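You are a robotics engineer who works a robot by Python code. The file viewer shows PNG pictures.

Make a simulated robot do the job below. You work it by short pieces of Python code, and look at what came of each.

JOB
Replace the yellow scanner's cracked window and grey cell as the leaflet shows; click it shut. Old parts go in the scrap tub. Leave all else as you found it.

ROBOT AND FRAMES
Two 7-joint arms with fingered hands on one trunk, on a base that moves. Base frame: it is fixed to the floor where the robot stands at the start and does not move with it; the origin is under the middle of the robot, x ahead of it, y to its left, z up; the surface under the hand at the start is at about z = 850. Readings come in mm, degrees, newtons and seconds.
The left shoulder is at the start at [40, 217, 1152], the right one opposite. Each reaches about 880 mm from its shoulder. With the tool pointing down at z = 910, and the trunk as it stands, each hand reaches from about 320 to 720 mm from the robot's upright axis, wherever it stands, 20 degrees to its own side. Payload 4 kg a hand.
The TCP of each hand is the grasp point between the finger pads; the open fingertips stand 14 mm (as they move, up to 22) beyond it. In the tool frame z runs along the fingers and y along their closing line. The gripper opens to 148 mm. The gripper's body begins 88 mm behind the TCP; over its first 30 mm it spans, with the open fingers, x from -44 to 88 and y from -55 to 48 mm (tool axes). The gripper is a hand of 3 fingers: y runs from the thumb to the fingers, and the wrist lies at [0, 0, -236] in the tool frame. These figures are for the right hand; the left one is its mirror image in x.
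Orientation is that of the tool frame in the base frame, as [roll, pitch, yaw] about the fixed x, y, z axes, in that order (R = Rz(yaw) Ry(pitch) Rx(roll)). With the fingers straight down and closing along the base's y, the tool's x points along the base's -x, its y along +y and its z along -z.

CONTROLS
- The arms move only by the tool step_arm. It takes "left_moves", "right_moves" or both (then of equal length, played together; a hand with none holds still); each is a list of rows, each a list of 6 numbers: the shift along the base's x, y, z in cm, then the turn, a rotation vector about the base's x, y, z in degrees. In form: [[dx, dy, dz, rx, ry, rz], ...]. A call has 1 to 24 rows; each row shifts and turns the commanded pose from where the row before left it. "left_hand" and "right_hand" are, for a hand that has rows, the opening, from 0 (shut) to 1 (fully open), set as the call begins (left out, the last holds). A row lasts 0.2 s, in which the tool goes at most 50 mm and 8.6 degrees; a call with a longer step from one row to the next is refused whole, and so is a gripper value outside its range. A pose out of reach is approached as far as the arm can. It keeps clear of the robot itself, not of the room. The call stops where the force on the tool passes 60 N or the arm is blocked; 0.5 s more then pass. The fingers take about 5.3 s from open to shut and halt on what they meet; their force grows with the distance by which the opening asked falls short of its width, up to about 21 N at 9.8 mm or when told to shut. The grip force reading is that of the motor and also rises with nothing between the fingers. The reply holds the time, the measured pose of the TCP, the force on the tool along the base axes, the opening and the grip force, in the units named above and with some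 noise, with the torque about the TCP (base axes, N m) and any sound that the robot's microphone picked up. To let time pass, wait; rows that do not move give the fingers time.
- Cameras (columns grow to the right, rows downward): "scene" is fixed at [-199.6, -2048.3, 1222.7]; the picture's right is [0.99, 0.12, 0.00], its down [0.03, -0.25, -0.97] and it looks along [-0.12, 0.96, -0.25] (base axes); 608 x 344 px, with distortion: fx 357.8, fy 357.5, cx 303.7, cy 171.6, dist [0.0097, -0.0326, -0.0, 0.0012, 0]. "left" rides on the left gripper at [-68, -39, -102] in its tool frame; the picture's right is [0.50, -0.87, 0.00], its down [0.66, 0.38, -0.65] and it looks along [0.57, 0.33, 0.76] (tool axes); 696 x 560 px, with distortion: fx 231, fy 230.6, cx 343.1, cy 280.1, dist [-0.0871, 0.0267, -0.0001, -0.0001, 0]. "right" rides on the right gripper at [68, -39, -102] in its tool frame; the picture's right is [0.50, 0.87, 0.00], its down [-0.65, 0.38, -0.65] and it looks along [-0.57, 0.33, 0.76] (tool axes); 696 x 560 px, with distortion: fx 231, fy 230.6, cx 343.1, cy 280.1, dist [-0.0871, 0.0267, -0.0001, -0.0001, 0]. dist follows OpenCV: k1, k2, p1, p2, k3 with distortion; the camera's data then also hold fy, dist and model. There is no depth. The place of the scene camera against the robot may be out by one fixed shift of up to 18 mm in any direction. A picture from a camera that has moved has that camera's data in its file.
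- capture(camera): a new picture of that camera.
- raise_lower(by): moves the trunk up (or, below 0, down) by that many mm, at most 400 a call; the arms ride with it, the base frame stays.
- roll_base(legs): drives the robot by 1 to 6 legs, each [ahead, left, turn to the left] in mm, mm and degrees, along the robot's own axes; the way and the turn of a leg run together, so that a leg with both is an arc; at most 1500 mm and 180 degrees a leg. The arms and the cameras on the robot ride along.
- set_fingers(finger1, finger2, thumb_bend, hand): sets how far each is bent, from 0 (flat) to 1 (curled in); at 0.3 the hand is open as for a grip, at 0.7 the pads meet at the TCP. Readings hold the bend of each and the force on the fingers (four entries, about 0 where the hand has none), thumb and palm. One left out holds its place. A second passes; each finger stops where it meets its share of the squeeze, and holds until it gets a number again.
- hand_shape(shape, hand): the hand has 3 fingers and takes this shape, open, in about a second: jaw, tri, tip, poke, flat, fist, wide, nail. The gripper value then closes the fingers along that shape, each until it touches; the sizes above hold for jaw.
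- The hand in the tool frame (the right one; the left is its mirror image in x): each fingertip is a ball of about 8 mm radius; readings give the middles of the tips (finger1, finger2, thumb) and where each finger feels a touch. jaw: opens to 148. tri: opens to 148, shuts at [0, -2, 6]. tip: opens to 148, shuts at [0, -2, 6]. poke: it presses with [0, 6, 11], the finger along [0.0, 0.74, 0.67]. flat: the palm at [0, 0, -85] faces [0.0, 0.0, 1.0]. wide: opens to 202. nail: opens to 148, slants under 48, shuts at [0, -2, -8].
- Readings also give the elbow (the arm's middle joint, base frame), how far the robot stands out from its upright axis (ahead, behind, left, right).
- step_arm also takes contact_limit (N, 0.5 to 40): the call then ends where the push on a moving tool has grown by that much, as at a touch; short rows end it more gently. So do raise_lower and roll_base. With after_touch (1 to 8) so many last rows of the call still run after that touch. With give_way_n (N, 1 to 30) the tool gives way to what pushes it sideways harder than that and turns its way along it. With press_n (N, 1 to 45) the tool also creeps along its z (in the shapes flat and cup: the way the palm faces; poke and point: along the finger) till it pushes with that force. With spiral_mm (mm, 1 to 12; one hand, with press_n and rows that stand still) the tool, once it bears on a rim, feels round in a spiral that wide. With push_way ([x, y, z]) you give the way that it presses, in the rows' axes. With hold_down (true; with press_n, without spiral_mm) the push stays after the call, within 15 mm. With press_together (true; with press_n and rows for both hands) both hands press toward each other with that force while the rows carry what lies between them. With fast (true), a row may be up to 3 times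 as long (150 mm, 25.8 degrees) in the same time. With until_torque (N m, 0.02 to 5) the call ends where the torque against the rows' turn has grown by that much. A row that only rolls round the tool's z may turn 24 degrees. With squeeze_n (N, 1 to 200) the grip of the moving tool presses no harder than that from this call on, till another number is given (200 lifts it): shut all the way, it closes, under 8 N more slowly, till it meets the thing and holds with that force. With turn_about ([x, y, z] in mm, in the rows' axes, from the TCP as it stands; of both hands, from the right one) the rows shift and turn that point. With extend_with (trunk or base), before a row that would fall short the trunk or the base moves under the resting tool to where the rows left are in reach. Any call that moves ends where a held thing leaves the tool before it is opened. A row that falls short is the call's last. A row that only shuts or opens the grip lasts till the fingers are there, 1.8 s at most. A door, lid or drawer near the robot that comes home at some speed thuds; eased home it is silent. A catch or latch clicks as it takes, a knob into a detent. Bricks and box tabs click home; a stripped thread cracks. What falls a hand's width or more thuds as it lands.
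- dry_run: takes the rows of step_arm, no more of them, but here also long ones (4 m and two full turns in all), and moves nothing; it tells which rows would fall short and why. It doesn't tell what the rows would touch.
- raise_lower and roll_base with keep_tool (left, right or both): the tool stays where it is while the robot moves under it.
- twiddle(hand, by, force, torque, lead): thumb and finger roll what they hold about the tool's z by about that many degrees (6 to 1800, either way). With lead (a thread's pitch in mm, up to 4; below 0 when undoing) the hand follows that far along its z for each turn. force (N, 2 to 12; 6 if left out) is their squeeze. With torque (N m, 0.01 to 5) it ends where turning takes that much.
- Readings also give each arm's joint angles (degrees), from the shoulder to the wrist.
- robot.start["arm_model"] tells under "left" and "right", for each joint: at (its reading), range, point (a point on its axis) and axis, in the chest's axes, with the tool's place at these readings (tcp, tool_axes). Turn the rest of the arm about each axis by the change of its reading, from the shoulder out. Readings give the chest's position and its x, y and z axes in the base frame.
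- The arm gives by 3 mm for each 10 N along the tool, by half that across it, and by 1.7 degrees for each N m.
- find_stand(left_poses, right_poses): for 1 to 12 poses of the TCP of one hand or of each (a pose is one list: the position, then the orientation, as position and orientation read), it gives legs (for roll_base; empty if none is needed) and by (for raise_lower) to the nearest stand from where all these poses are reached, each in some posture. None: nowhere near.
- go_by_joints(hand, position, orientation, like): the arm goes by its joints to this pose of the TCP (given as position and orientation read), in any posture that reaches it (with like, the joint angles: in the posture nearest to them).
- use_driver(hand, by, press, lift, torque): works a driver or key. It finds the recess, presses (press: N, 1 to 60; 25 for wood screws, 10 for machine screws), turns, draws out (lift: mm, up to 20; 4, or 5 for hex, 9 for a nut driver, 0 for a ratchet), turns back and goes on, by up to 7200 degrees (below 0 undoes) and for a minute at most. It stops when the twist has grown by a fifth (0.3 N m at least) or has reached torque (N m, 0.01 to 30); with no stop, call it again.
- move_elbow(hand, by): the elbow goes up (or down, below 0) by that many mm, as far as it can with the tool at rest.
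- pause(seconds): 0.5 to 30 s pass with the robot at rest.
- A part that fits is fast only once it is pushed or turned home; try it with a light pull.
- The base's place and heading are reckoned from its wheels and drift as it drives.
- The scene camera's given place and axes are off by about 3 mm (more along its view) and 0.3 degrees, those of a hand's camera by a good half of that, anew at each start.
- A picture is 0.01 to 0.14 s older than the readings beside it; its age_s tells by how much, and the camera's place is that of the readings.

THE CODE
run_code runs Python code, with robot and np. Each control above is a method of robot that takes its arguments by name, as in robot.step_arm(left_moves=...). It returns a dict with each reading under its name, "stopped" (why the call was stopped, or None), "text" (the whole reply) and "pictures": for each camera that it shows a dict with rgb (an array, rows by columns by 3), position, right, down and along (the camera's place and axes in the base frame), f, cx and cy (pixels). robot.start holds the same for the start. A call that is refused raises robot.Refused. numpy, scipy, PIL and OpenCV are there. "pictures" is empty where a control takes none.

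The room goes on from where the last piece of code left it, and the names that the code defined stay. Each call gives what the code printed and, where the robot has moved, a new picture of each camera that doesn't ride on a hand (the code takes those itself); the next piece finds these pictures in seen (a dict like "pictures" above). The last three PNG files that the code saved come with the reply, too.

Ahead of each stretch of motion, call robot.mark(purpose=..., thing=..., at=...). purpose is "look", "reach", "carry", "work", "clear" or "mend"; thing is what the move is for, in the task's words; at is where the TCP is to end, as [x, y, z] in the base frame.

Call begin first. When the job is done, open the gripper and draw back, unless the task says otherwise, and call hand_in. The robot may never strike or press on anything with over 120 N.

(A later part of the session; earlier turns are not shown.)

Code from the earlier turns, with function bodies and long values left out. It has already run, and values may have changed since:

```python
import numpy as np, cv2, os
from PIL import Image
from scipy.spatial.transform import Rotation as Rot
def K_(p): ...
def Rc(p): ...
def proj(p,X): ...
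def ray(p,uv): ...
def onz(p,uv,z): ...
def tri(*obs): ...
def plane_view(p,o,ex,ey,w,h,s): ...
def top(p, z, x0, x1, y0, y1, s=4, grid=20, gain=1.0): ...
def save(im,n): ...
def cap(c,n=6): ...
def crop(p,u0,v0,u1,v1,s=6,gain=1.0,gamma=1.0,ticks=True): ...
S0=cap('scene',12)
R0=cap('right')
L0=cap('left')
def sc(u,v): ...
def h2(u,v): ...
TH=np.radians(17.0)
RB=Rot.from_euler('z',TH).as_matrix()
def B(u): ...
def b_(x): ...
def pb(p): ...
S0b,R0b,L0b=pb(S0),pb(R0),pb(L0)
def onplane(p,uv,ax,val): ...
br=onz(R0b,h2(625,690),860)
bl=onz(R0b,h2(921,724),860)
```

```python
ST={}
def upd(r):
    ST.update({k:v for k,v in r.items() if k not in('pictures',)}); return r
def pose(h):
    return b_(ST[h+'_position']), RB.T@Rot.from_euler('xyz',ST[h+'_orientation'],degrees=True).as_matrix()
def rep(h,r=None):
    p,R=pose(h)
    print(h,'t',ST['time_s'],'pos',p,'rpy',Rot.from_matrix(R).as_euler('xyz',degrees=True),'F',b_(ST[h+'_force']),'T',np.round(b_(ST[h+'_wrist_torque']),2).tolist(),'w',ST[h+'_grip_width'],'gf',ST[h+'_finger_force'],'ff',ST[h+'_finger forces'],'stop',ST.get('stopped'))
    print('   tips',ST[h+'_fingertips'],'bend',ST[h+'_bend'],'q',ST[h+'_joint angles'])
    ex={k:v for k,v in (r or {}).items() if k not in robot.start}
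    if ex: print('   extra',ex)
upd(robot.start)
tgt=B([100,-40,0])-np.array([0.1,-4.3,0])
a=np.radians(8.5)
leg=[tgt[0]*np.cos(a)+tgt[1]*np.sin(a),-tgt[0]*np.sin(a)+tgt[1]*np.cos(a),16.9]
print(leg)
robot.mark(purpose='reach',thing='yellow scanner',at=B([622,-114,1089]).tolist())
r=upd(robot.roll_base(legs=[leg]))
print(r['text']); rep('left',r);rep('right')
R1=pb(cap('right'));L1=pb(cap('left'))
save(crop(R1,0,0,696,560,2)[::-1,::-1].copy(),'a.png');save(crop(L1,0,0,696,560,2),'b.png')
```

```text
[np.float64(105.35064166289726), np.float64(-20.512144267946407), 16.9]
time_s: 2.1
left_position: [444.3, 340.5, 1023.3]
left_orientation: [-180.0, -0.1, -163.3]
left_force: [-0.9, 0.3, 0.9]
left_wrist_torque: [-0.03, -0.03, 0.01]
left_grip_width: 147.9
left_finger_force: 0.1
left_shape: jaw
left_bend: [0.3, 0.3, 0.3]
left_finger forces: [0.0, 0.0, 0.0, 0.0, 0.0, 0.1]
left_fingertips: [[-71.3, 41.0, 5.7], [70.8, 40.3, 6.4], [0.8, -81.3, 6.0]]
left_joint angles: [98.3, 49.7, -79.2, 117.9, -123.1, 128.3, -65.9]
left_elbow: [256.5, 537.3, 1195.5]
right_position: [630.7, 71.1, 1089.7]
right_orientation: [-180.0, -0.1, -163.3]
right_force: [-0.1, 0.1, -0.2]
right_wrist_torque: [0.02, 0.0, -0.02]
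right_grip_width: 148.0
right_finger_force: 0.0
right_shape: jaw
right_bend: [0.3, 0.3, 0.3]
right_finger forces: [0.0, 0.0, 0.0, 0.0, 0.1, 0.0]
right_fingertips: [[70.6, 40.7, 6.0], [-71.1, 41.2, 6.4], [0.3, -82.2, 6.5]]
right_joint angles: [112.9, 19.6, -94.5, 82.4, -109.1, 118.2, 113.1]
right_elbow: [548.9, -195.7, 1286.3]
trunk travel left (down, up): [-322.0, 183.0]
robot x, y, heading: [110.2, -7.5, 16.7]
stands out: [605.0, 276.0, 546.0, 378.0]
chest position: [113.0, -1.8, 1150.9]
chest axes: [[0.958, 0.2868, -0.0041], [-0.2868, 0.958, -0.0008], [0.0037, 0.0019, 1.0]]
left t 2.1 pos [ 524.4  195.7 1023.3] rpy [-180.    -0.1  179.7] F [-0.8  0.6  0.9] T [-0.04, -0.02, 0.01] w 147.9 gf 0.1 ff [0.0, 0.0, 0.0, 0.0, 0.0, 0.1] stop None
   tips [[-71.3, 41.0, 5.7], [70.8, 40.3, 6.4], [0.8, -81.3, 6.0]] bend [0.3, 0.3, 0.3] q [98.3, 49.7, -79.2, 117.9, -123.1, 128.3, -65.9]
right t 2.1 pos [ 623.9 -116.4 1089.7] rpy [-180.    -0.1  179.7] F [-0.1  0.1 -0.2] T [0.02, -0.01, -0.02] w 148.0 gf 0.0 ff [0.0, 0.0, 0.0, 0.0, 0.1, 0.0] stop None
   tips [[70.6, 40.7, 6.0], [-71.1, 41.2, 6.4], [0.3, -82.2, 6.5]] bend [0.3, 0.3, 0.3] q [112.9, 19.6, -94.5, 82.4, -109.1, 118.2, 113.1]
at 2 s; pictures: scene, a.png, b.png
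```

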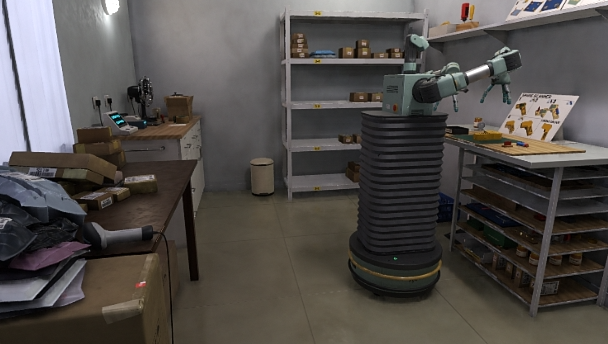

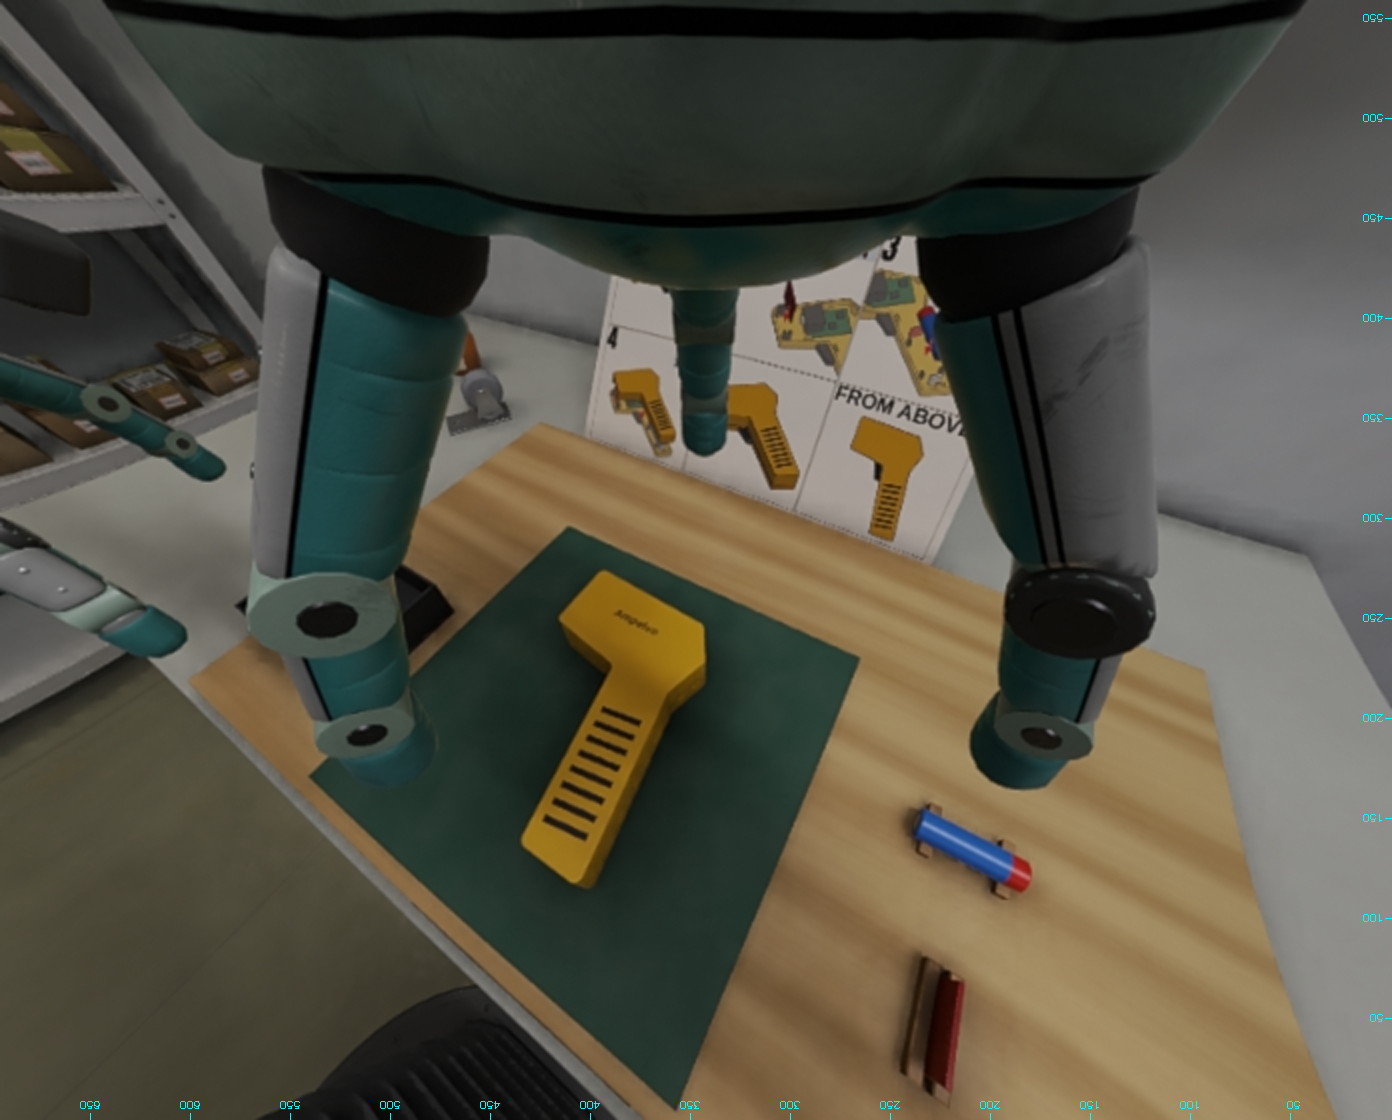

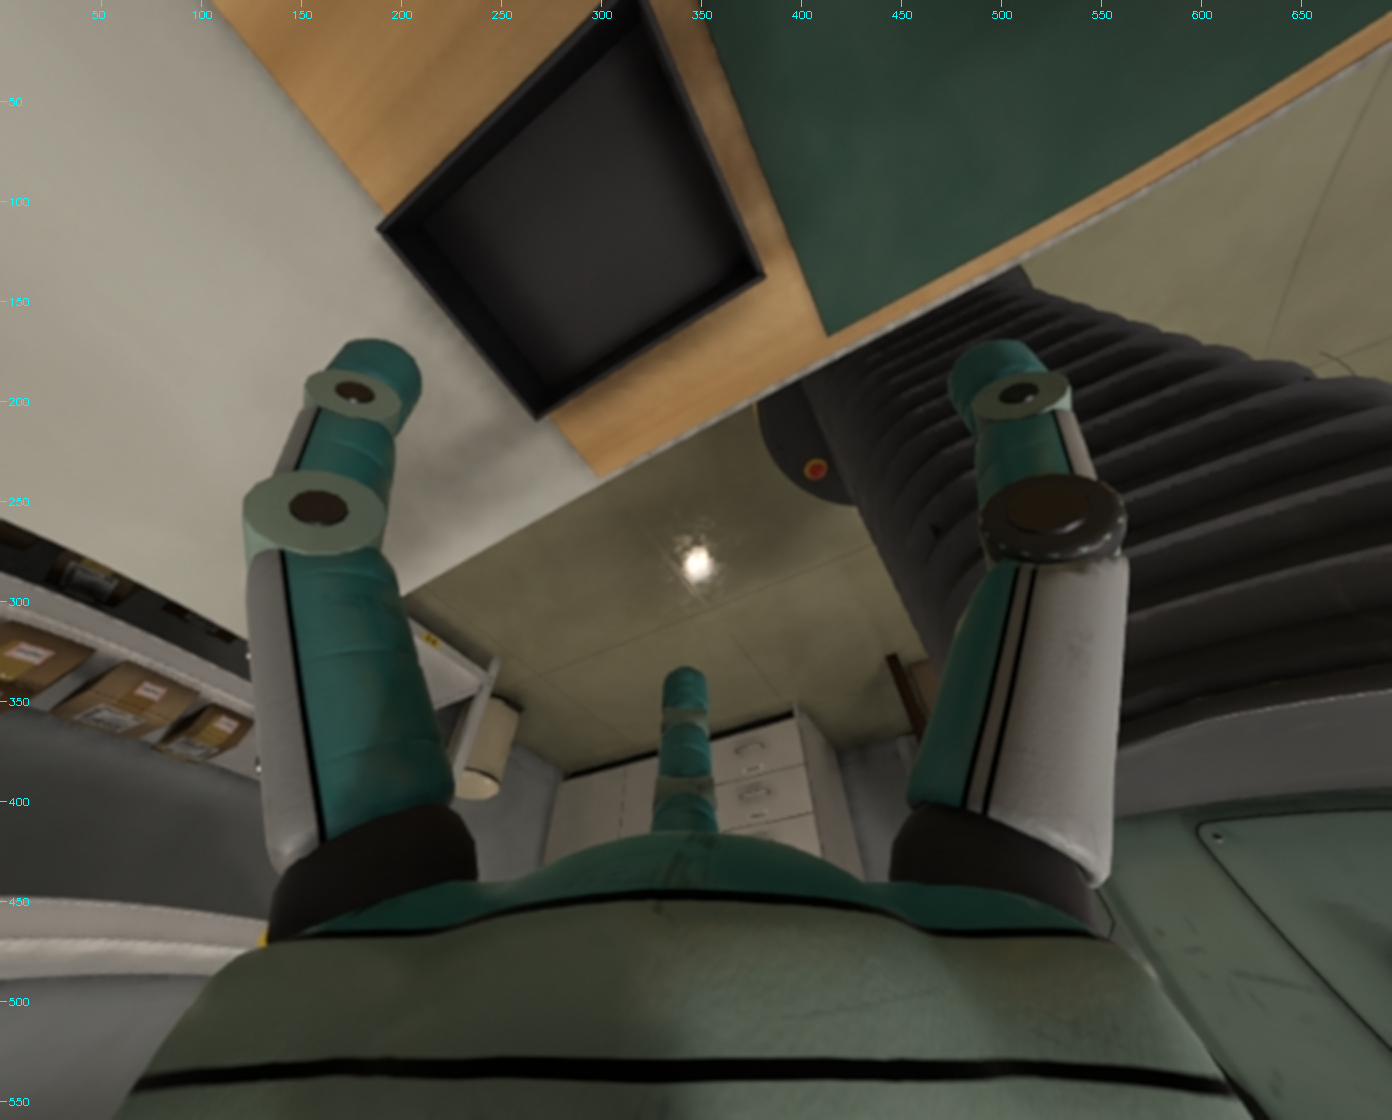

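```python
RD=np.diag([-1.,1,-1])
def Rz(a): return Rot.from_euler('z',a,degrees=True).as_matrix()
def Ry(a): return Rot.from_euler('y',a,degrees=True).as_matrix()
def Rx(a): return Rot.from_euler('x',a,degrees=True).as_matrix()
def down(psi): return Rz(psi)@RD
from scipy.interpolate import PchipInterpolator
def rows_for(start,wps,vmax=40,wmax=7.5,n=None,ease=True):
    # smooth path through way points (bench frame) -> rows (base frame)
    ps=[np.array(start[0],float)]+[np.array(w[0],float) for w in wps]
    Rs=[start[1]]+[w[1] for w in wps]
    rv=[Rot.from_matrix(Rs[i+1]@Rs[i].T).as_rotvec(degrees=True) for i in range(len(wps))]
    d=[max(np.linalg.norm(ps[i+1]-ps[i])/vmax,np.linalg.norm(rv[i])/wmax,1e-3) for i in range(len(wps))]
    t=np.r_[0,np.cumsum(d)]
    f=PchipInterpolator(t,np.array(ps))
    def at(s):
        i=min(np.searchsorted(t,s,side='right')-1,len(wps)-1)
        return f(s),Rot.from_rotvec(rv[i]*(s-t[i])/d[i],degrees=True).as_matrix()@Rs[i]
    m=n or max(1,int(np.ceil(t[-1])))
    while True:
        w=np.ones(m)
        if ease and m>=3: w[0]=w[-1]=.5
        s=np.r_[0,np.cumsum(w)]/w.sum()*t[-1]
        q=[at(x) for x in s]
        rows=[np.r_[B(q[i+1][0]-q[i][0])/10,B(Rot.from_matrix(q[i+1][1]@q[i][1].T).as_rotvec(degrees=True))] for i in range(m)]
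        rows=np.array(rows)
        if n or (np.linalg.norm(rows[:,:3],axis=1).max()*10<=min(49,vmax*1.2) and np.linalg.norm(rows[:,3:],axis=1).max()<=min(8.5,wmax*1.13)): break
        m+=1
    return rows.tolist()
CMD={h:pose(h) for h in('left','right')}
def dry(h,wps,start=None):
    rows=[];s=start or CMD[h]
    for w in wps:
        rows.append(np.r_[B(np.array(w[0])-s[0])/10,B(Rot.from_matrix(w[1]@s[1].T).as_rotvec(degrees=True))].tolist()); s=(np.array(w[0],float),w[1])
    r=robot.dry_run(**{h+'_moves':rows}); print(r['text']); return r
def move(h,wps,vmax=40,wmax=7.5,opening=None,tail=0,**kw):
    rows=rows_for(CMD[h],wps,vmax,wmax)+[[0]*6]*tail
    while rows:
        a={h+'_moves':rows[:24]}; rows=rows[24:]
        if opening is not None: a[h+'_hand']=opening
        r=upd(robot.step_arm(**a,**kw))
        if r['stopped']: break
    CMD[h]=pose(h) if (r['stopped'] or 'press_n' in kw or 'give_way_n' in kw) else (np.array(wps[-1][0],float),wps[-1][1])
    rep(h,r); return r
LOOK=([805,-30,1085],Ry(-35)@down(-30))
r=dry('right',[LOOK]); print({k:v for k,v in r.items() if k!='text'})
```

```text
every row is in reach
right fingertips at the last pose, as now bent (base frame): [[729.0, 265.0, 1057.0], [846.0, 226.0, 1127.0], [771.0, 129.0, 1057.0]]
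{'stopped': None, 'every row is in reach': '', 'right fingertips at the last pose, as now bent (base frame)': [[729.0, 265.0, 1057.0], [846.0, 226.0, 1127.0], [771.0, 129.0, 1057.0]], 'pictures': {}}
at 2 s; pictures: scene
```

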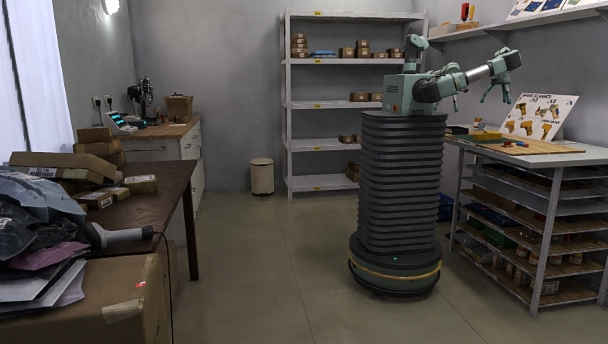

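```python
robot.mark(purpose='look',thing='leaflet',at=B(LOOK[0]).tolist())
r=move('right',[LOOK])
R2=pb(cap('right',10))
save(crop(R2,0,0,696,560,2)[::-1,::-1].copy(),'a.png')
a=np.radians(25)
up=np.array([np.sin(a),0,np.cos(a)])
save(plane_view(R2,np.array([897,220,852])+up*330,[0,-1,0],-up,440,330,3.4),'b.png')
```

```text
right t 4.8 pos [ 804.2  -31.7 1086.7] rpy [160.8  30.  144.7] F [-0.1  0.   1. ] T [0.0, -0.05, 0.03] w 148.0 gf 0.0 ff [0.0, 0.0, 0.1, 0.0, 0.0, 0.0] stop None
   tips [[70.6, 40.7, 6.0], [-71.1, 41.2, 6.4], [0.3, -82.2, 6.5]] bend [0.3, 0.3, 0.3] q [104.7, 4.8, -91.3, 64.0, -135.7, 93.9, 152.9]
   extra {"right joints allow a turn about the tool's z of": [30.0, -330.0]}
at 5 s; pictures: scene, a.png, b.png
```

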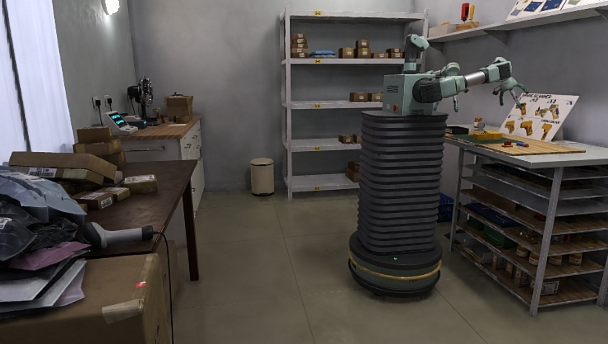

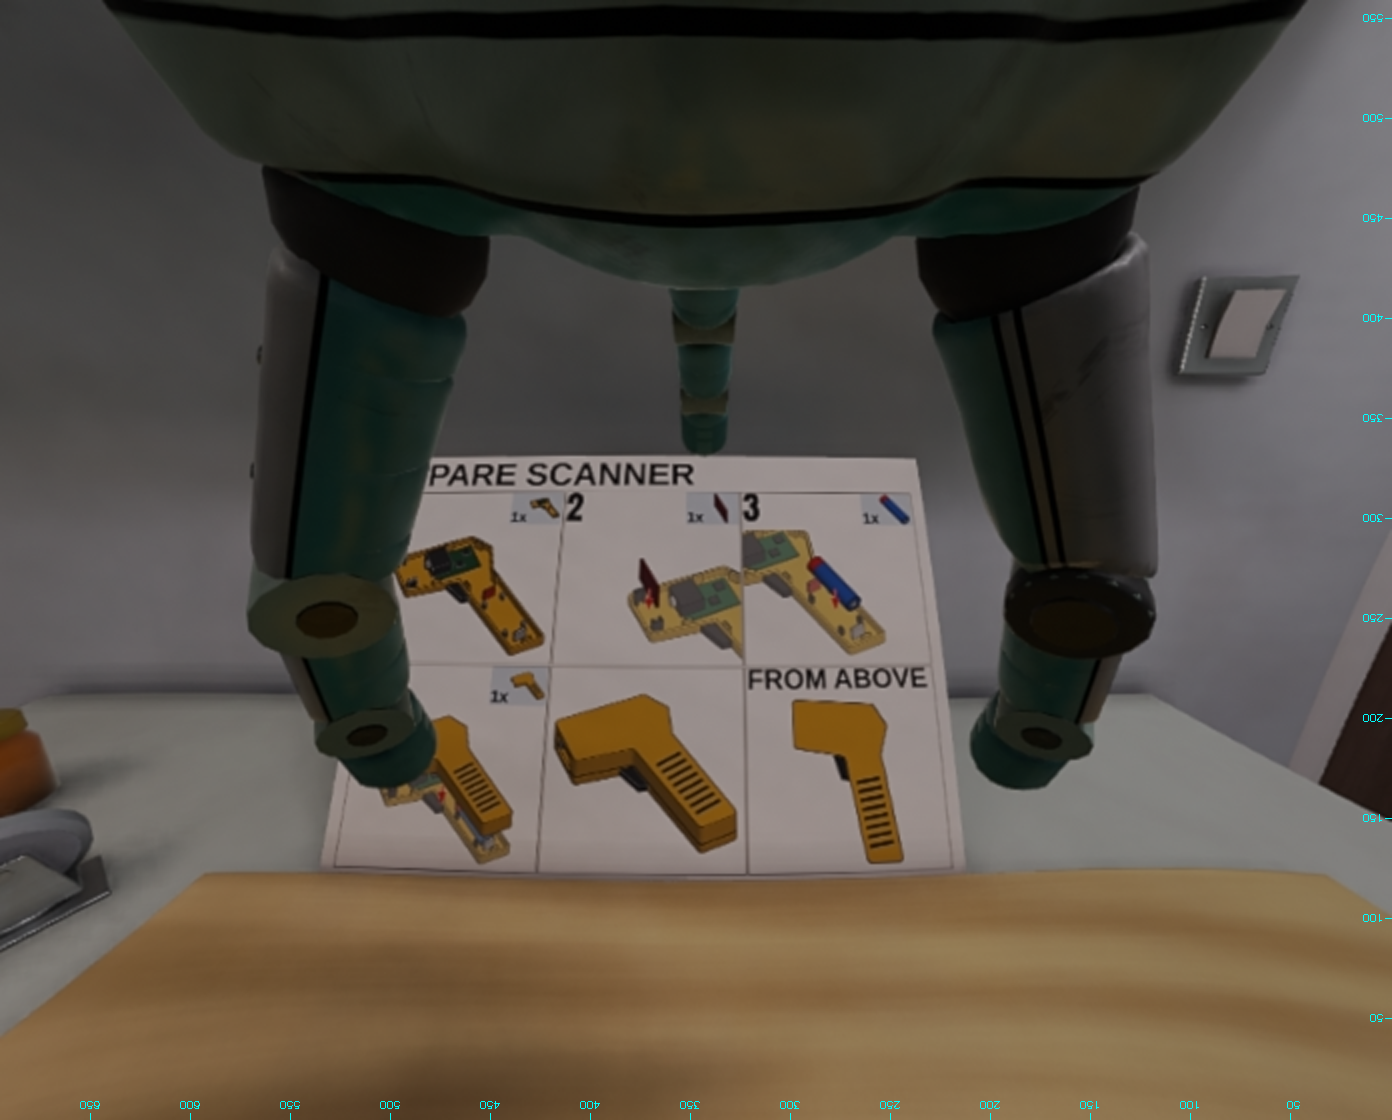

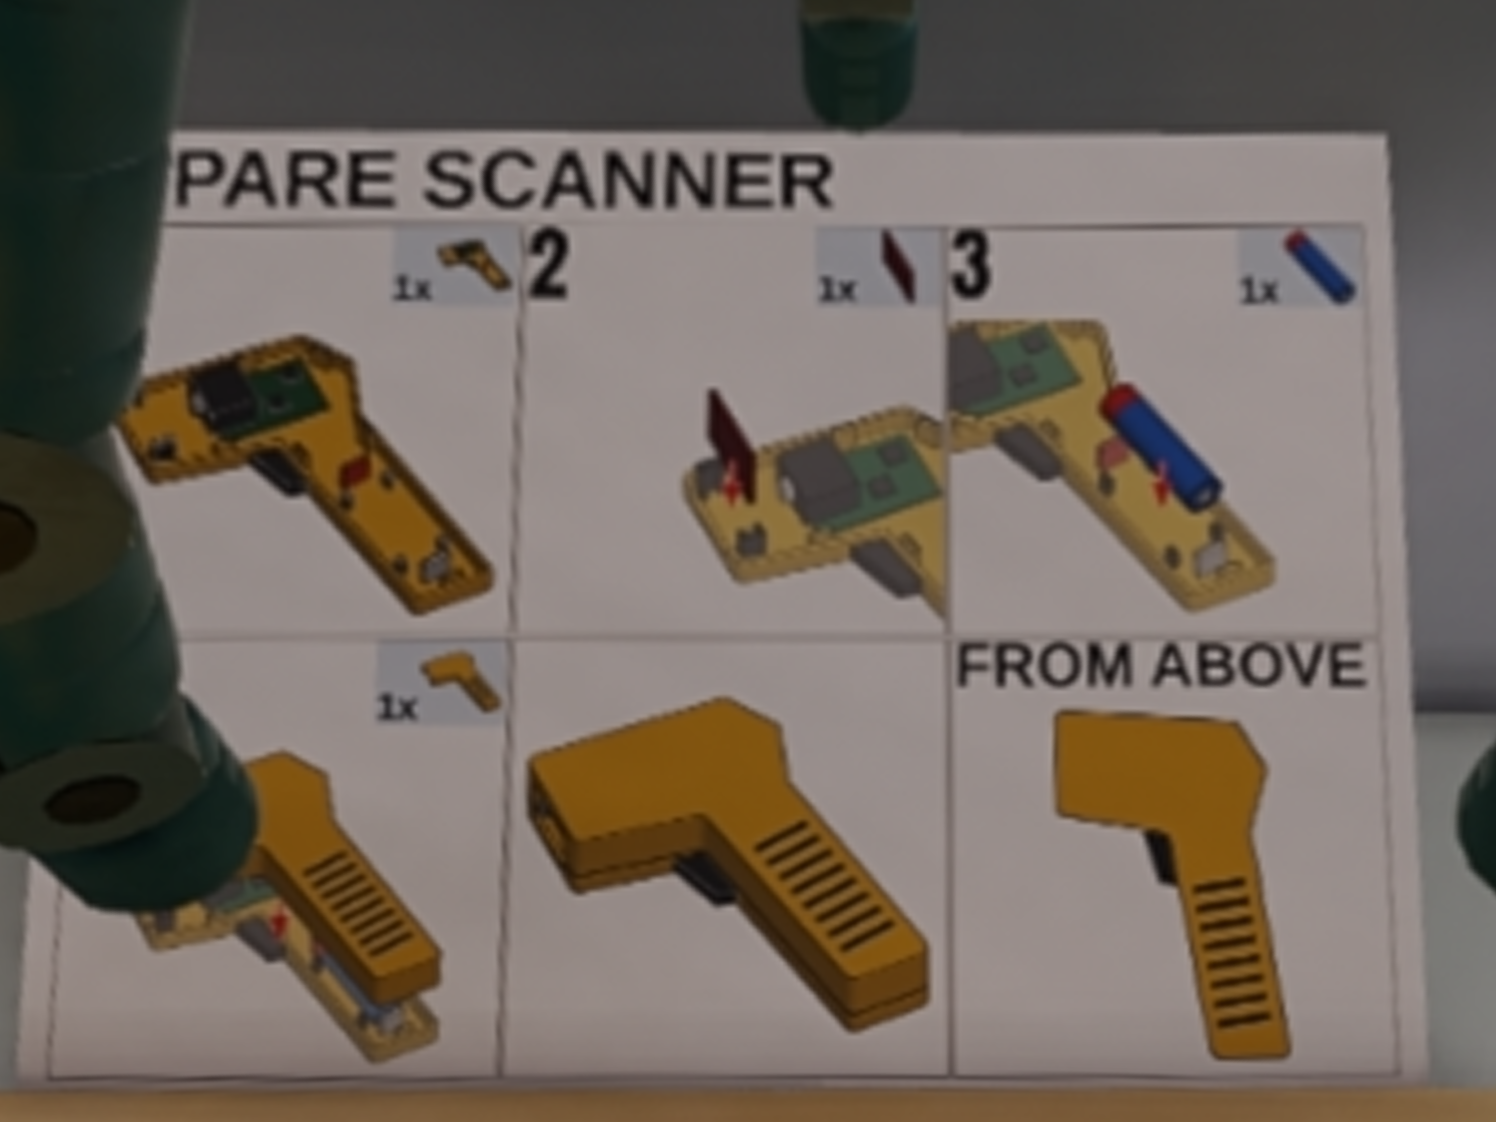

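```python
def sharp(im,s,k=1.2):
    f=im.astype(float); return np.clip(f+k*(f-cv2.GaussianBlur(f,(0,0),s)),0,255).astype(np.uint8)
im=plane_view(R2,np.array([897,190,852])+up*265,[0,-1,0],-up,380,130,4.4)
save(sharp(np.clip(im*1.6,0,255).astype(np.uint8),5),'a.png')
save(np.hstack([top(R0b,900,500,760,-130,70,4,20),top(R1,900,500,760,-130,70,4,20)]),'b.png')
save(np.vstack([top(R0b,861,470,800,-450,330,1.8,50),top(R1,861,470,800,-450,330,1.8,50)]),'c.png')
```

```text
at 5 s; pictures: a.png, b.png, c.png
```

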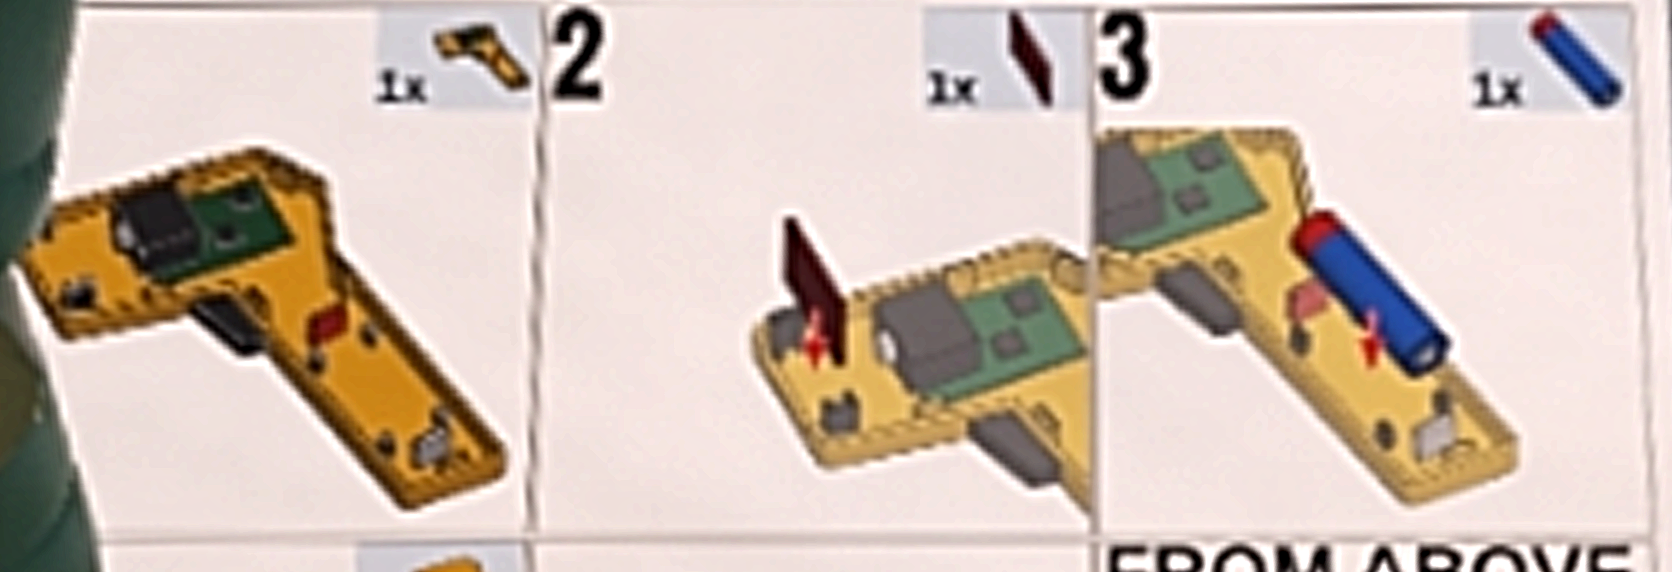

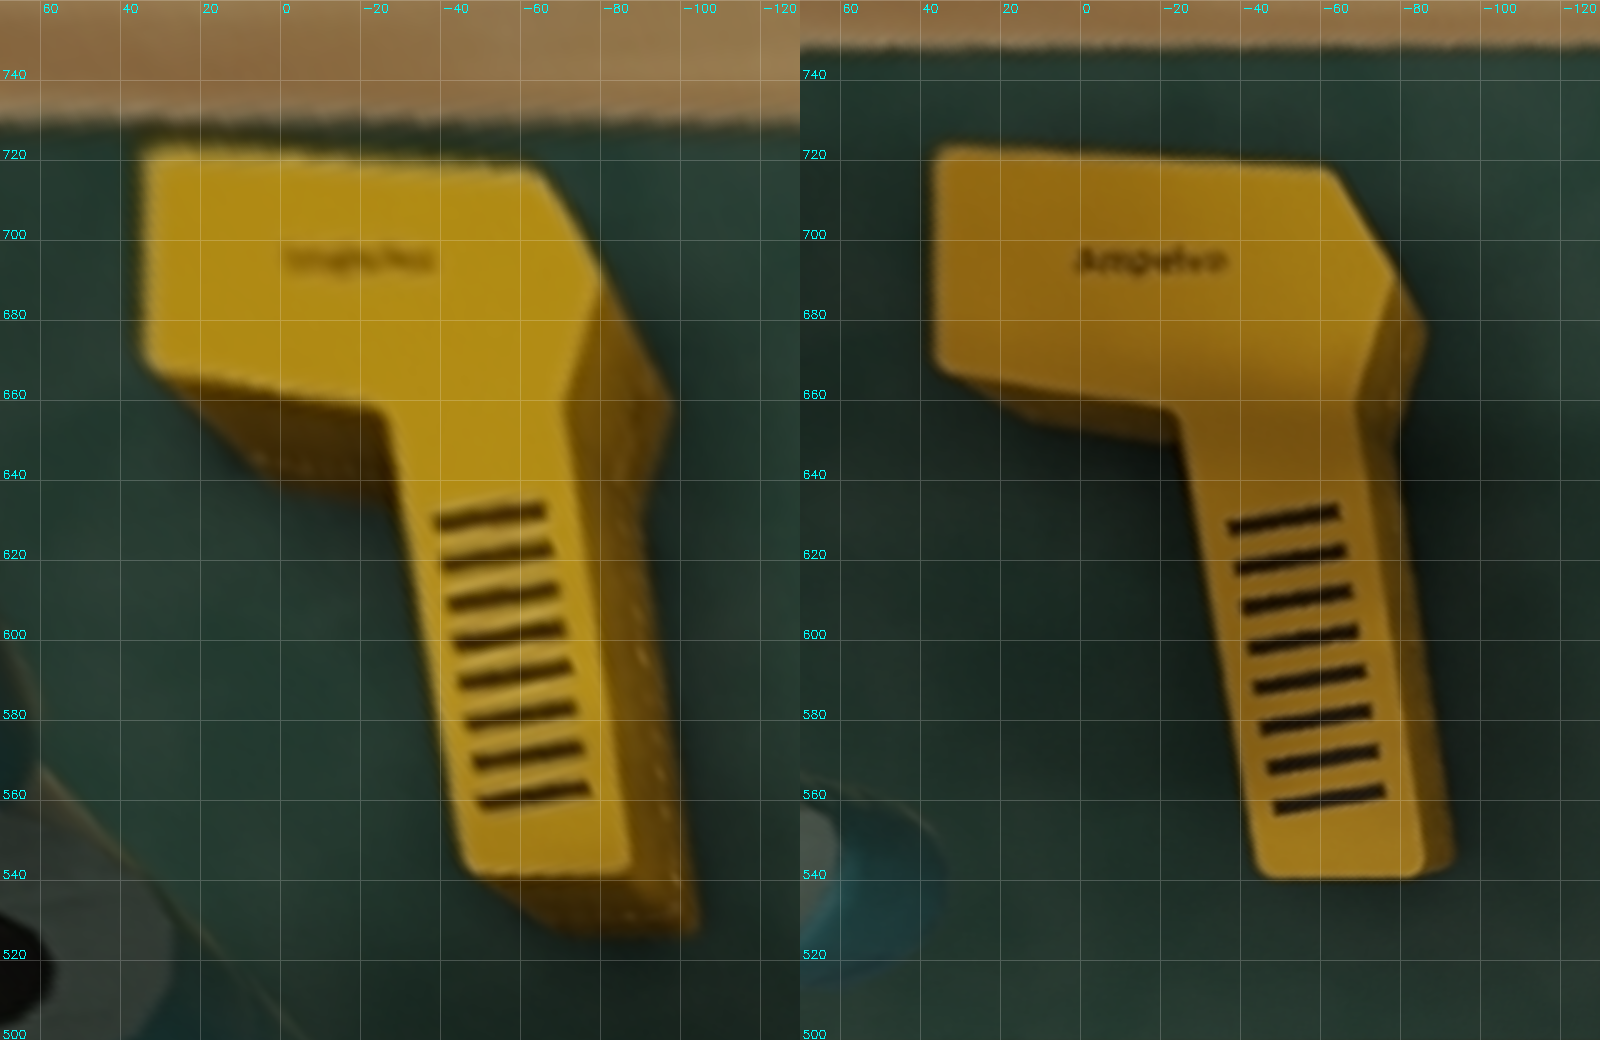

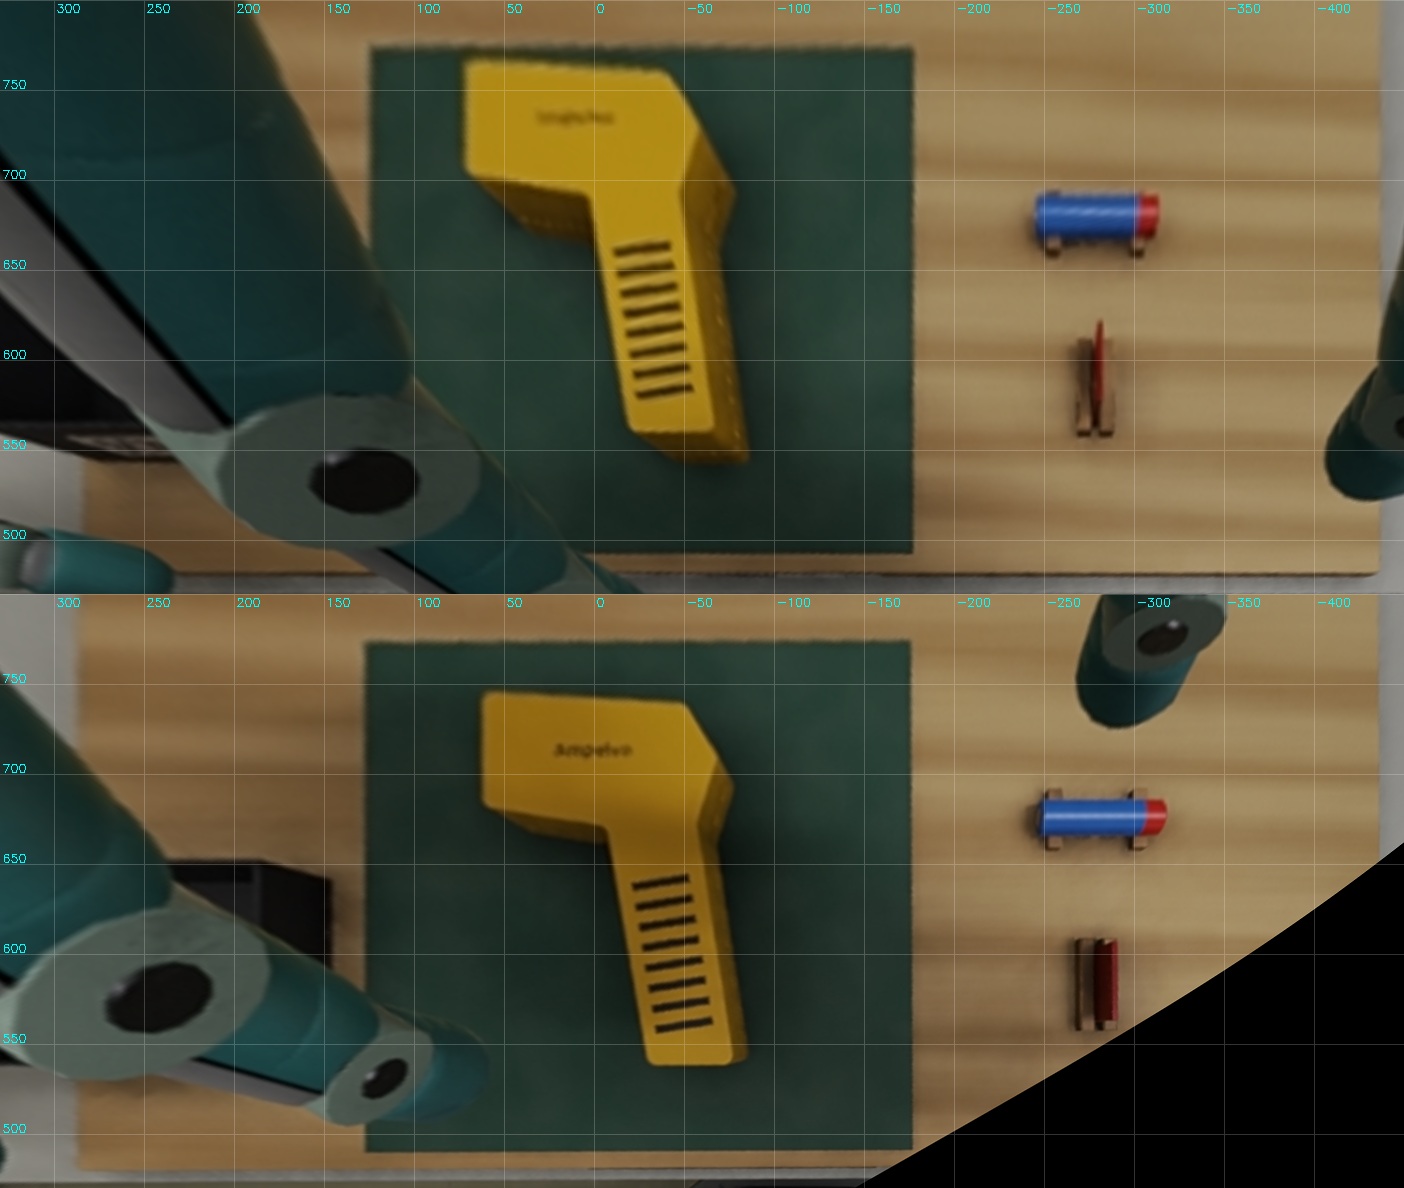

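```python
dry('left',[([602,-45.5,960],down(9)),([602,-45.5,900],down(9)),([602,-45.5,980],down(9)),([540,430,1010],down(9))])
dry('right',[([610,-290,1010],down(15)),([695,31,950],down(0)),([695,31,895],down(0)),([695,31,970],down(0)),([590,185,970],down(0)),([590,185,900],down(0))])
dry('right',[([610,-290,1010],down(15)),([584,-275,890],down(0)),([680,-278,950],down(-90)),([680,-278,885],down(-90)),([590,-52,950],down(9)),([590,-52,885],down(9))]);
```

```text
left hand would fall short: row 3, 4 (row 3: the arm would meet the other arm; short by 14.0 mm and 0.0 degrees; another posture of the arm reaches the last pose; with extend_with the robot looks for a place from which the rows are in reach)
left fingertips at the last pose, as now bent (base frame): [[436.0, 636.0, 1005.0], [308.0, 573.0, 1005.0], [426.0, 494.0, 1005.0]]
right hand would fall short: row 5, 6 (row 5: the arm would meet the other arm; short by 64.0 mm and 0.0 degrees; no clear posture reaches the last pose from here; it does with the base 0.0 mm ahead and 100.0 to the left; it does with the tool turned by [29.0, 9.0, 0.0] degrees about the base axes; with extend_with the robot looks for a place from which the rows are in reach)
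right fingertips at the last pose, as now bent (base frame): [[430.0, 367.0, 894.0], [566.0, 408.0, 894.0], [534.0, 270.0, 894.0]]
every row is in reach
right fingertips at the last pose, as now bent (base frame): [[498.0, 128.0, 879.0], [625.0, 190.0, 879.0], [615.0, 48.0, 879.0]]
at 5 s; pictures: scene
```

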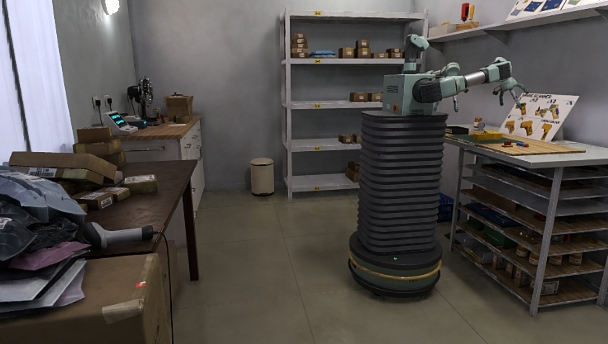

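```python
def drows(h,wps):
    rows=[];s=CMD[h]
    for w in wps:
        if w is None: w=s
        rows.append(np.r_[B(np.array(w[0])-s[0])/10,B(Rot.from_matrix(w[1]@s[1].T).as_rotvec(degrees=True))].tolist()); s=(np.array(w[0],float),w[1])
    return rows
def dry2(seq):
    r=robot.dry_run(left_moves=drows('left',[s[0] for s in seq]),right_moves=drows('right',[s[1] for s in seq])); print(r['text'])
def move2(wl,wr,vmax=40,wmax=7.5,ol=None,orr=None,tail=0,**kw):
    n=max(len(rows_for(CMD['left'],wl,vmax,wmax)),len(rows_for(CMD['right'],wr,vmax,wmax)))
    a=dict(left_moves=rows_for(CMD['left'],wl,vmax,wmax,n=n)+[[0]*6]*tail,right_moves=rows_for(CMD['right'],wr,vmax,wmax,n=n)+[[0]*6]*tail)
    if ol is not None:a['left_hand']=ol
    if orr is not None:a['right_hand']=orr
    r=upd(robot.step_arm(**a,**kw))
    for h,w in(('left',wl),('right',wr)):
        CMD[h]=pose(h) if r['stopped'] else (np.array(w[-1][0],float),w[-1][1]); rep(h,r)
    return r
dry2([(([602,-45.5,950],down(9)),([640,-290,1000],down(0))),(([602,-45.5,900],down(9)),None),(([602,-45.5,980],down(9)),None),
 (([540,440,1010],down(9)),None),(None,([695,31,950],down(0))),(None,([695,31,895],down(0))),(None,([695,31,970],down(0))),(None,([590,190,970],down(0))),(None,([590,190,900],down(0))),(None,([590,205,890],down(0)))])
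# tub corners
for nm,a,b in[('nr',(526,315),(766,276)),('nl',(399,503),(538,420)),('fl',(216,398),(376,229))]:
    print(nm,tri((L0b,h2(*a)),(L1,h2(*b))))
print(onz(L0b,h2(271,147),902))
```

```text
right hand would fall short: row 8, 9, 10 (row 8: joint 2 at its end (1 is at the shoulder); short by 30.0 mm and 0.0 degrees; no clear posture reaches the last pose from here; it does with the base 0.0 mm ahead and 100.0 to the left and the trunk moved by -150.0; it does with the tool turned by [29.0, 9.0, 0.0] degrees about the base axes; with extend_with the robot looks for a place from which the rows are in reach)
left fingertips at the last pose, as now bent (base frame): [[433.0, 645.0, 1005.0], [305.0, 583.0, 1005.0], [423.0, 504.0, 1005.0]]
right fingertips at the last pose, as now bent (base frame): [[424.0, 386.0, 884.0], [560.0, 428.0, 884.0], [528.0, 289.0, 884.0]]
nr (array([543.2, 139.1, 878.3]), [array([1.4, 3.9]), array([ 0.6, -4.3])])
nl (array([546.5, 269.1, 902.7]), [array([0.7, 1.8]), array([-0.1, -2.2])])
fl (array([645.8, 273.1, 898.8]), [array([1.2, 1.4]), array([-0.6, -2.2])])
[645.2 141.5 902. ]
at 5 s; pictures: scene
```

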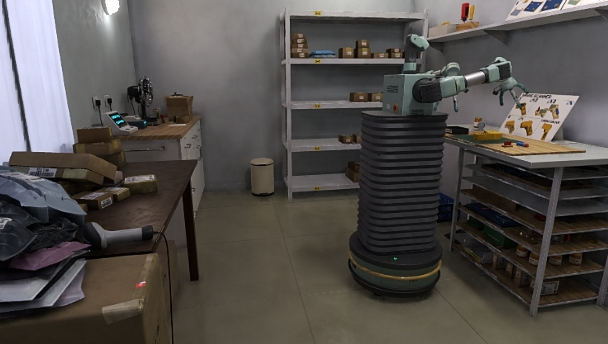

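```python
for t in (12,18,24):
  print(t)
  dry2([(([540,450,1010],down(9)),([640,-290,1000],down(0))),(None,([695,31,950],down(0))),(None,([695,31,895],down(0))),(None,([695,31,950],down(0))),(None,([596,195,950],Rx(t)@down(0))),(None,([596,200,890],Rx(t)@down(0)))])
```

```text
12
every row is in reach
left fingertips at the last pose, as now bent (base frame): [[430.0, 655.0, 1005.0], [302.0, 592.0, 1005.0], [420.0, 513.0, 1005.0]]
right fingertips at the last pose, as now bent (base frame): [[431.0, 384.0, 892.0], [567.0, 425.0, 893.0], [534.0, 289.0, 867.0]]
18
every row is in reach
left fingertips at the last pose, as now bent (base frame): [[430.0, 655.0, 1005.0], [302.0, 592.0, 1005.0], [420.0, 513.0, 1005.0]]
right fingertips at the last pose, as now bent (base frame): [[432.0, 383.0, 897.0], [567.0, 424.0, 897.0], [534.0, 292.0, 859.0]]
24
every row is in reach
left fingertips at the last pose, as now bent (base frame): [[430.0, 655.0, 1005.0], [302.0, 592.0, 1005.0], [420.0, 513.0, 1005.0]]
right fingertips at the last pose, as now bent (base frame): [[432.0, 382.0, 901.0], [568.0, 424.0, 901.0], [533.0, 295.0, 851.0]]
at 5 s; pictures: scene
```

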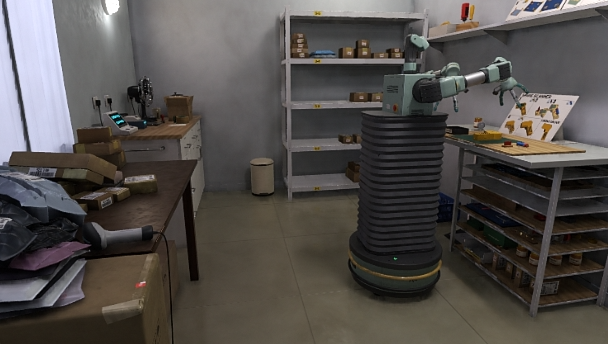

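```python
robot.mark(purpose='reach',thing="yellow scanner's cover",at=B([602,-45.5,945]).tolist())
r=move2([([585,20,995],down(6)),([602,-45.5,945],down(9))],[([690,-230,1050],Ry(-10)@down(5)),([630,-280,1000],down(25))],ol=0.58,vmax=32)
R3=pb(cap('right'));L3=pb(cap('left'))
save(crop(R3,0,0,696,560,2)[::-1,::-1].copy(),'a.png');save(crop(L3,0,0,696,560,2),'b.png')
save(np.hstack([top(R3,900,500,760,-130,70,4,20),top(L3,900,500,760,-130,70,4,20)]),'c.png')
```

```text
left t 8.5 pos [600.5 -48.5 945.5] rpy [-179.8    0.1 -171. ] F [ 0.5 -0.5 -0.8] T [0.04, 0.01, -0.03] w 85.8 gf 0.1 ff [0.0, 0.1, 0.0, 0.0, 0.0, 0.0] stop None
   tips [[-44.2, 25.6, 6.6], [43.8, 25.1, 5.8], [-0.1, -50.3, 5.9]] bend [0.47, 0.47, 0.47] q [88.9, 10.8, -82.1, 88.8, -132.6, 120.3, -44.0]
   extra {"left joints allow a turn about the tool's z of": [130.0, -230.0], "right joints allow a turn about the tool's z of": [120.0, -250.0]}
right t 8.5 pos [ 627.2 -281.6  999.9] rpy [-180.     0.1 -154.9] F [ 1.1 -0.9  0. ] T [0.01, 0.02, -0.02] w 148.0 gf 0.1 ff [0.1, 0.0, 0.1, 0.0, 0.1, 0.1] stop None
   tips [[70.6, 40.7, 6.0], [-71.1, 41.2, 6.4], [0.3, -82.2, 6.5]] bend [0.3, 0.3, 0.3] q [108.6, 41.5, -103.0, 93.4, -110.8, 107.5, 80.5]
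   extra {"left joints allow a turn about the tool's z of": [130.0, -230.0], "right joints allow a turn about the tool's z of": [120.0, -250.0]}
at 9 s; pictures: scene, a.png, b.png, c.png
```

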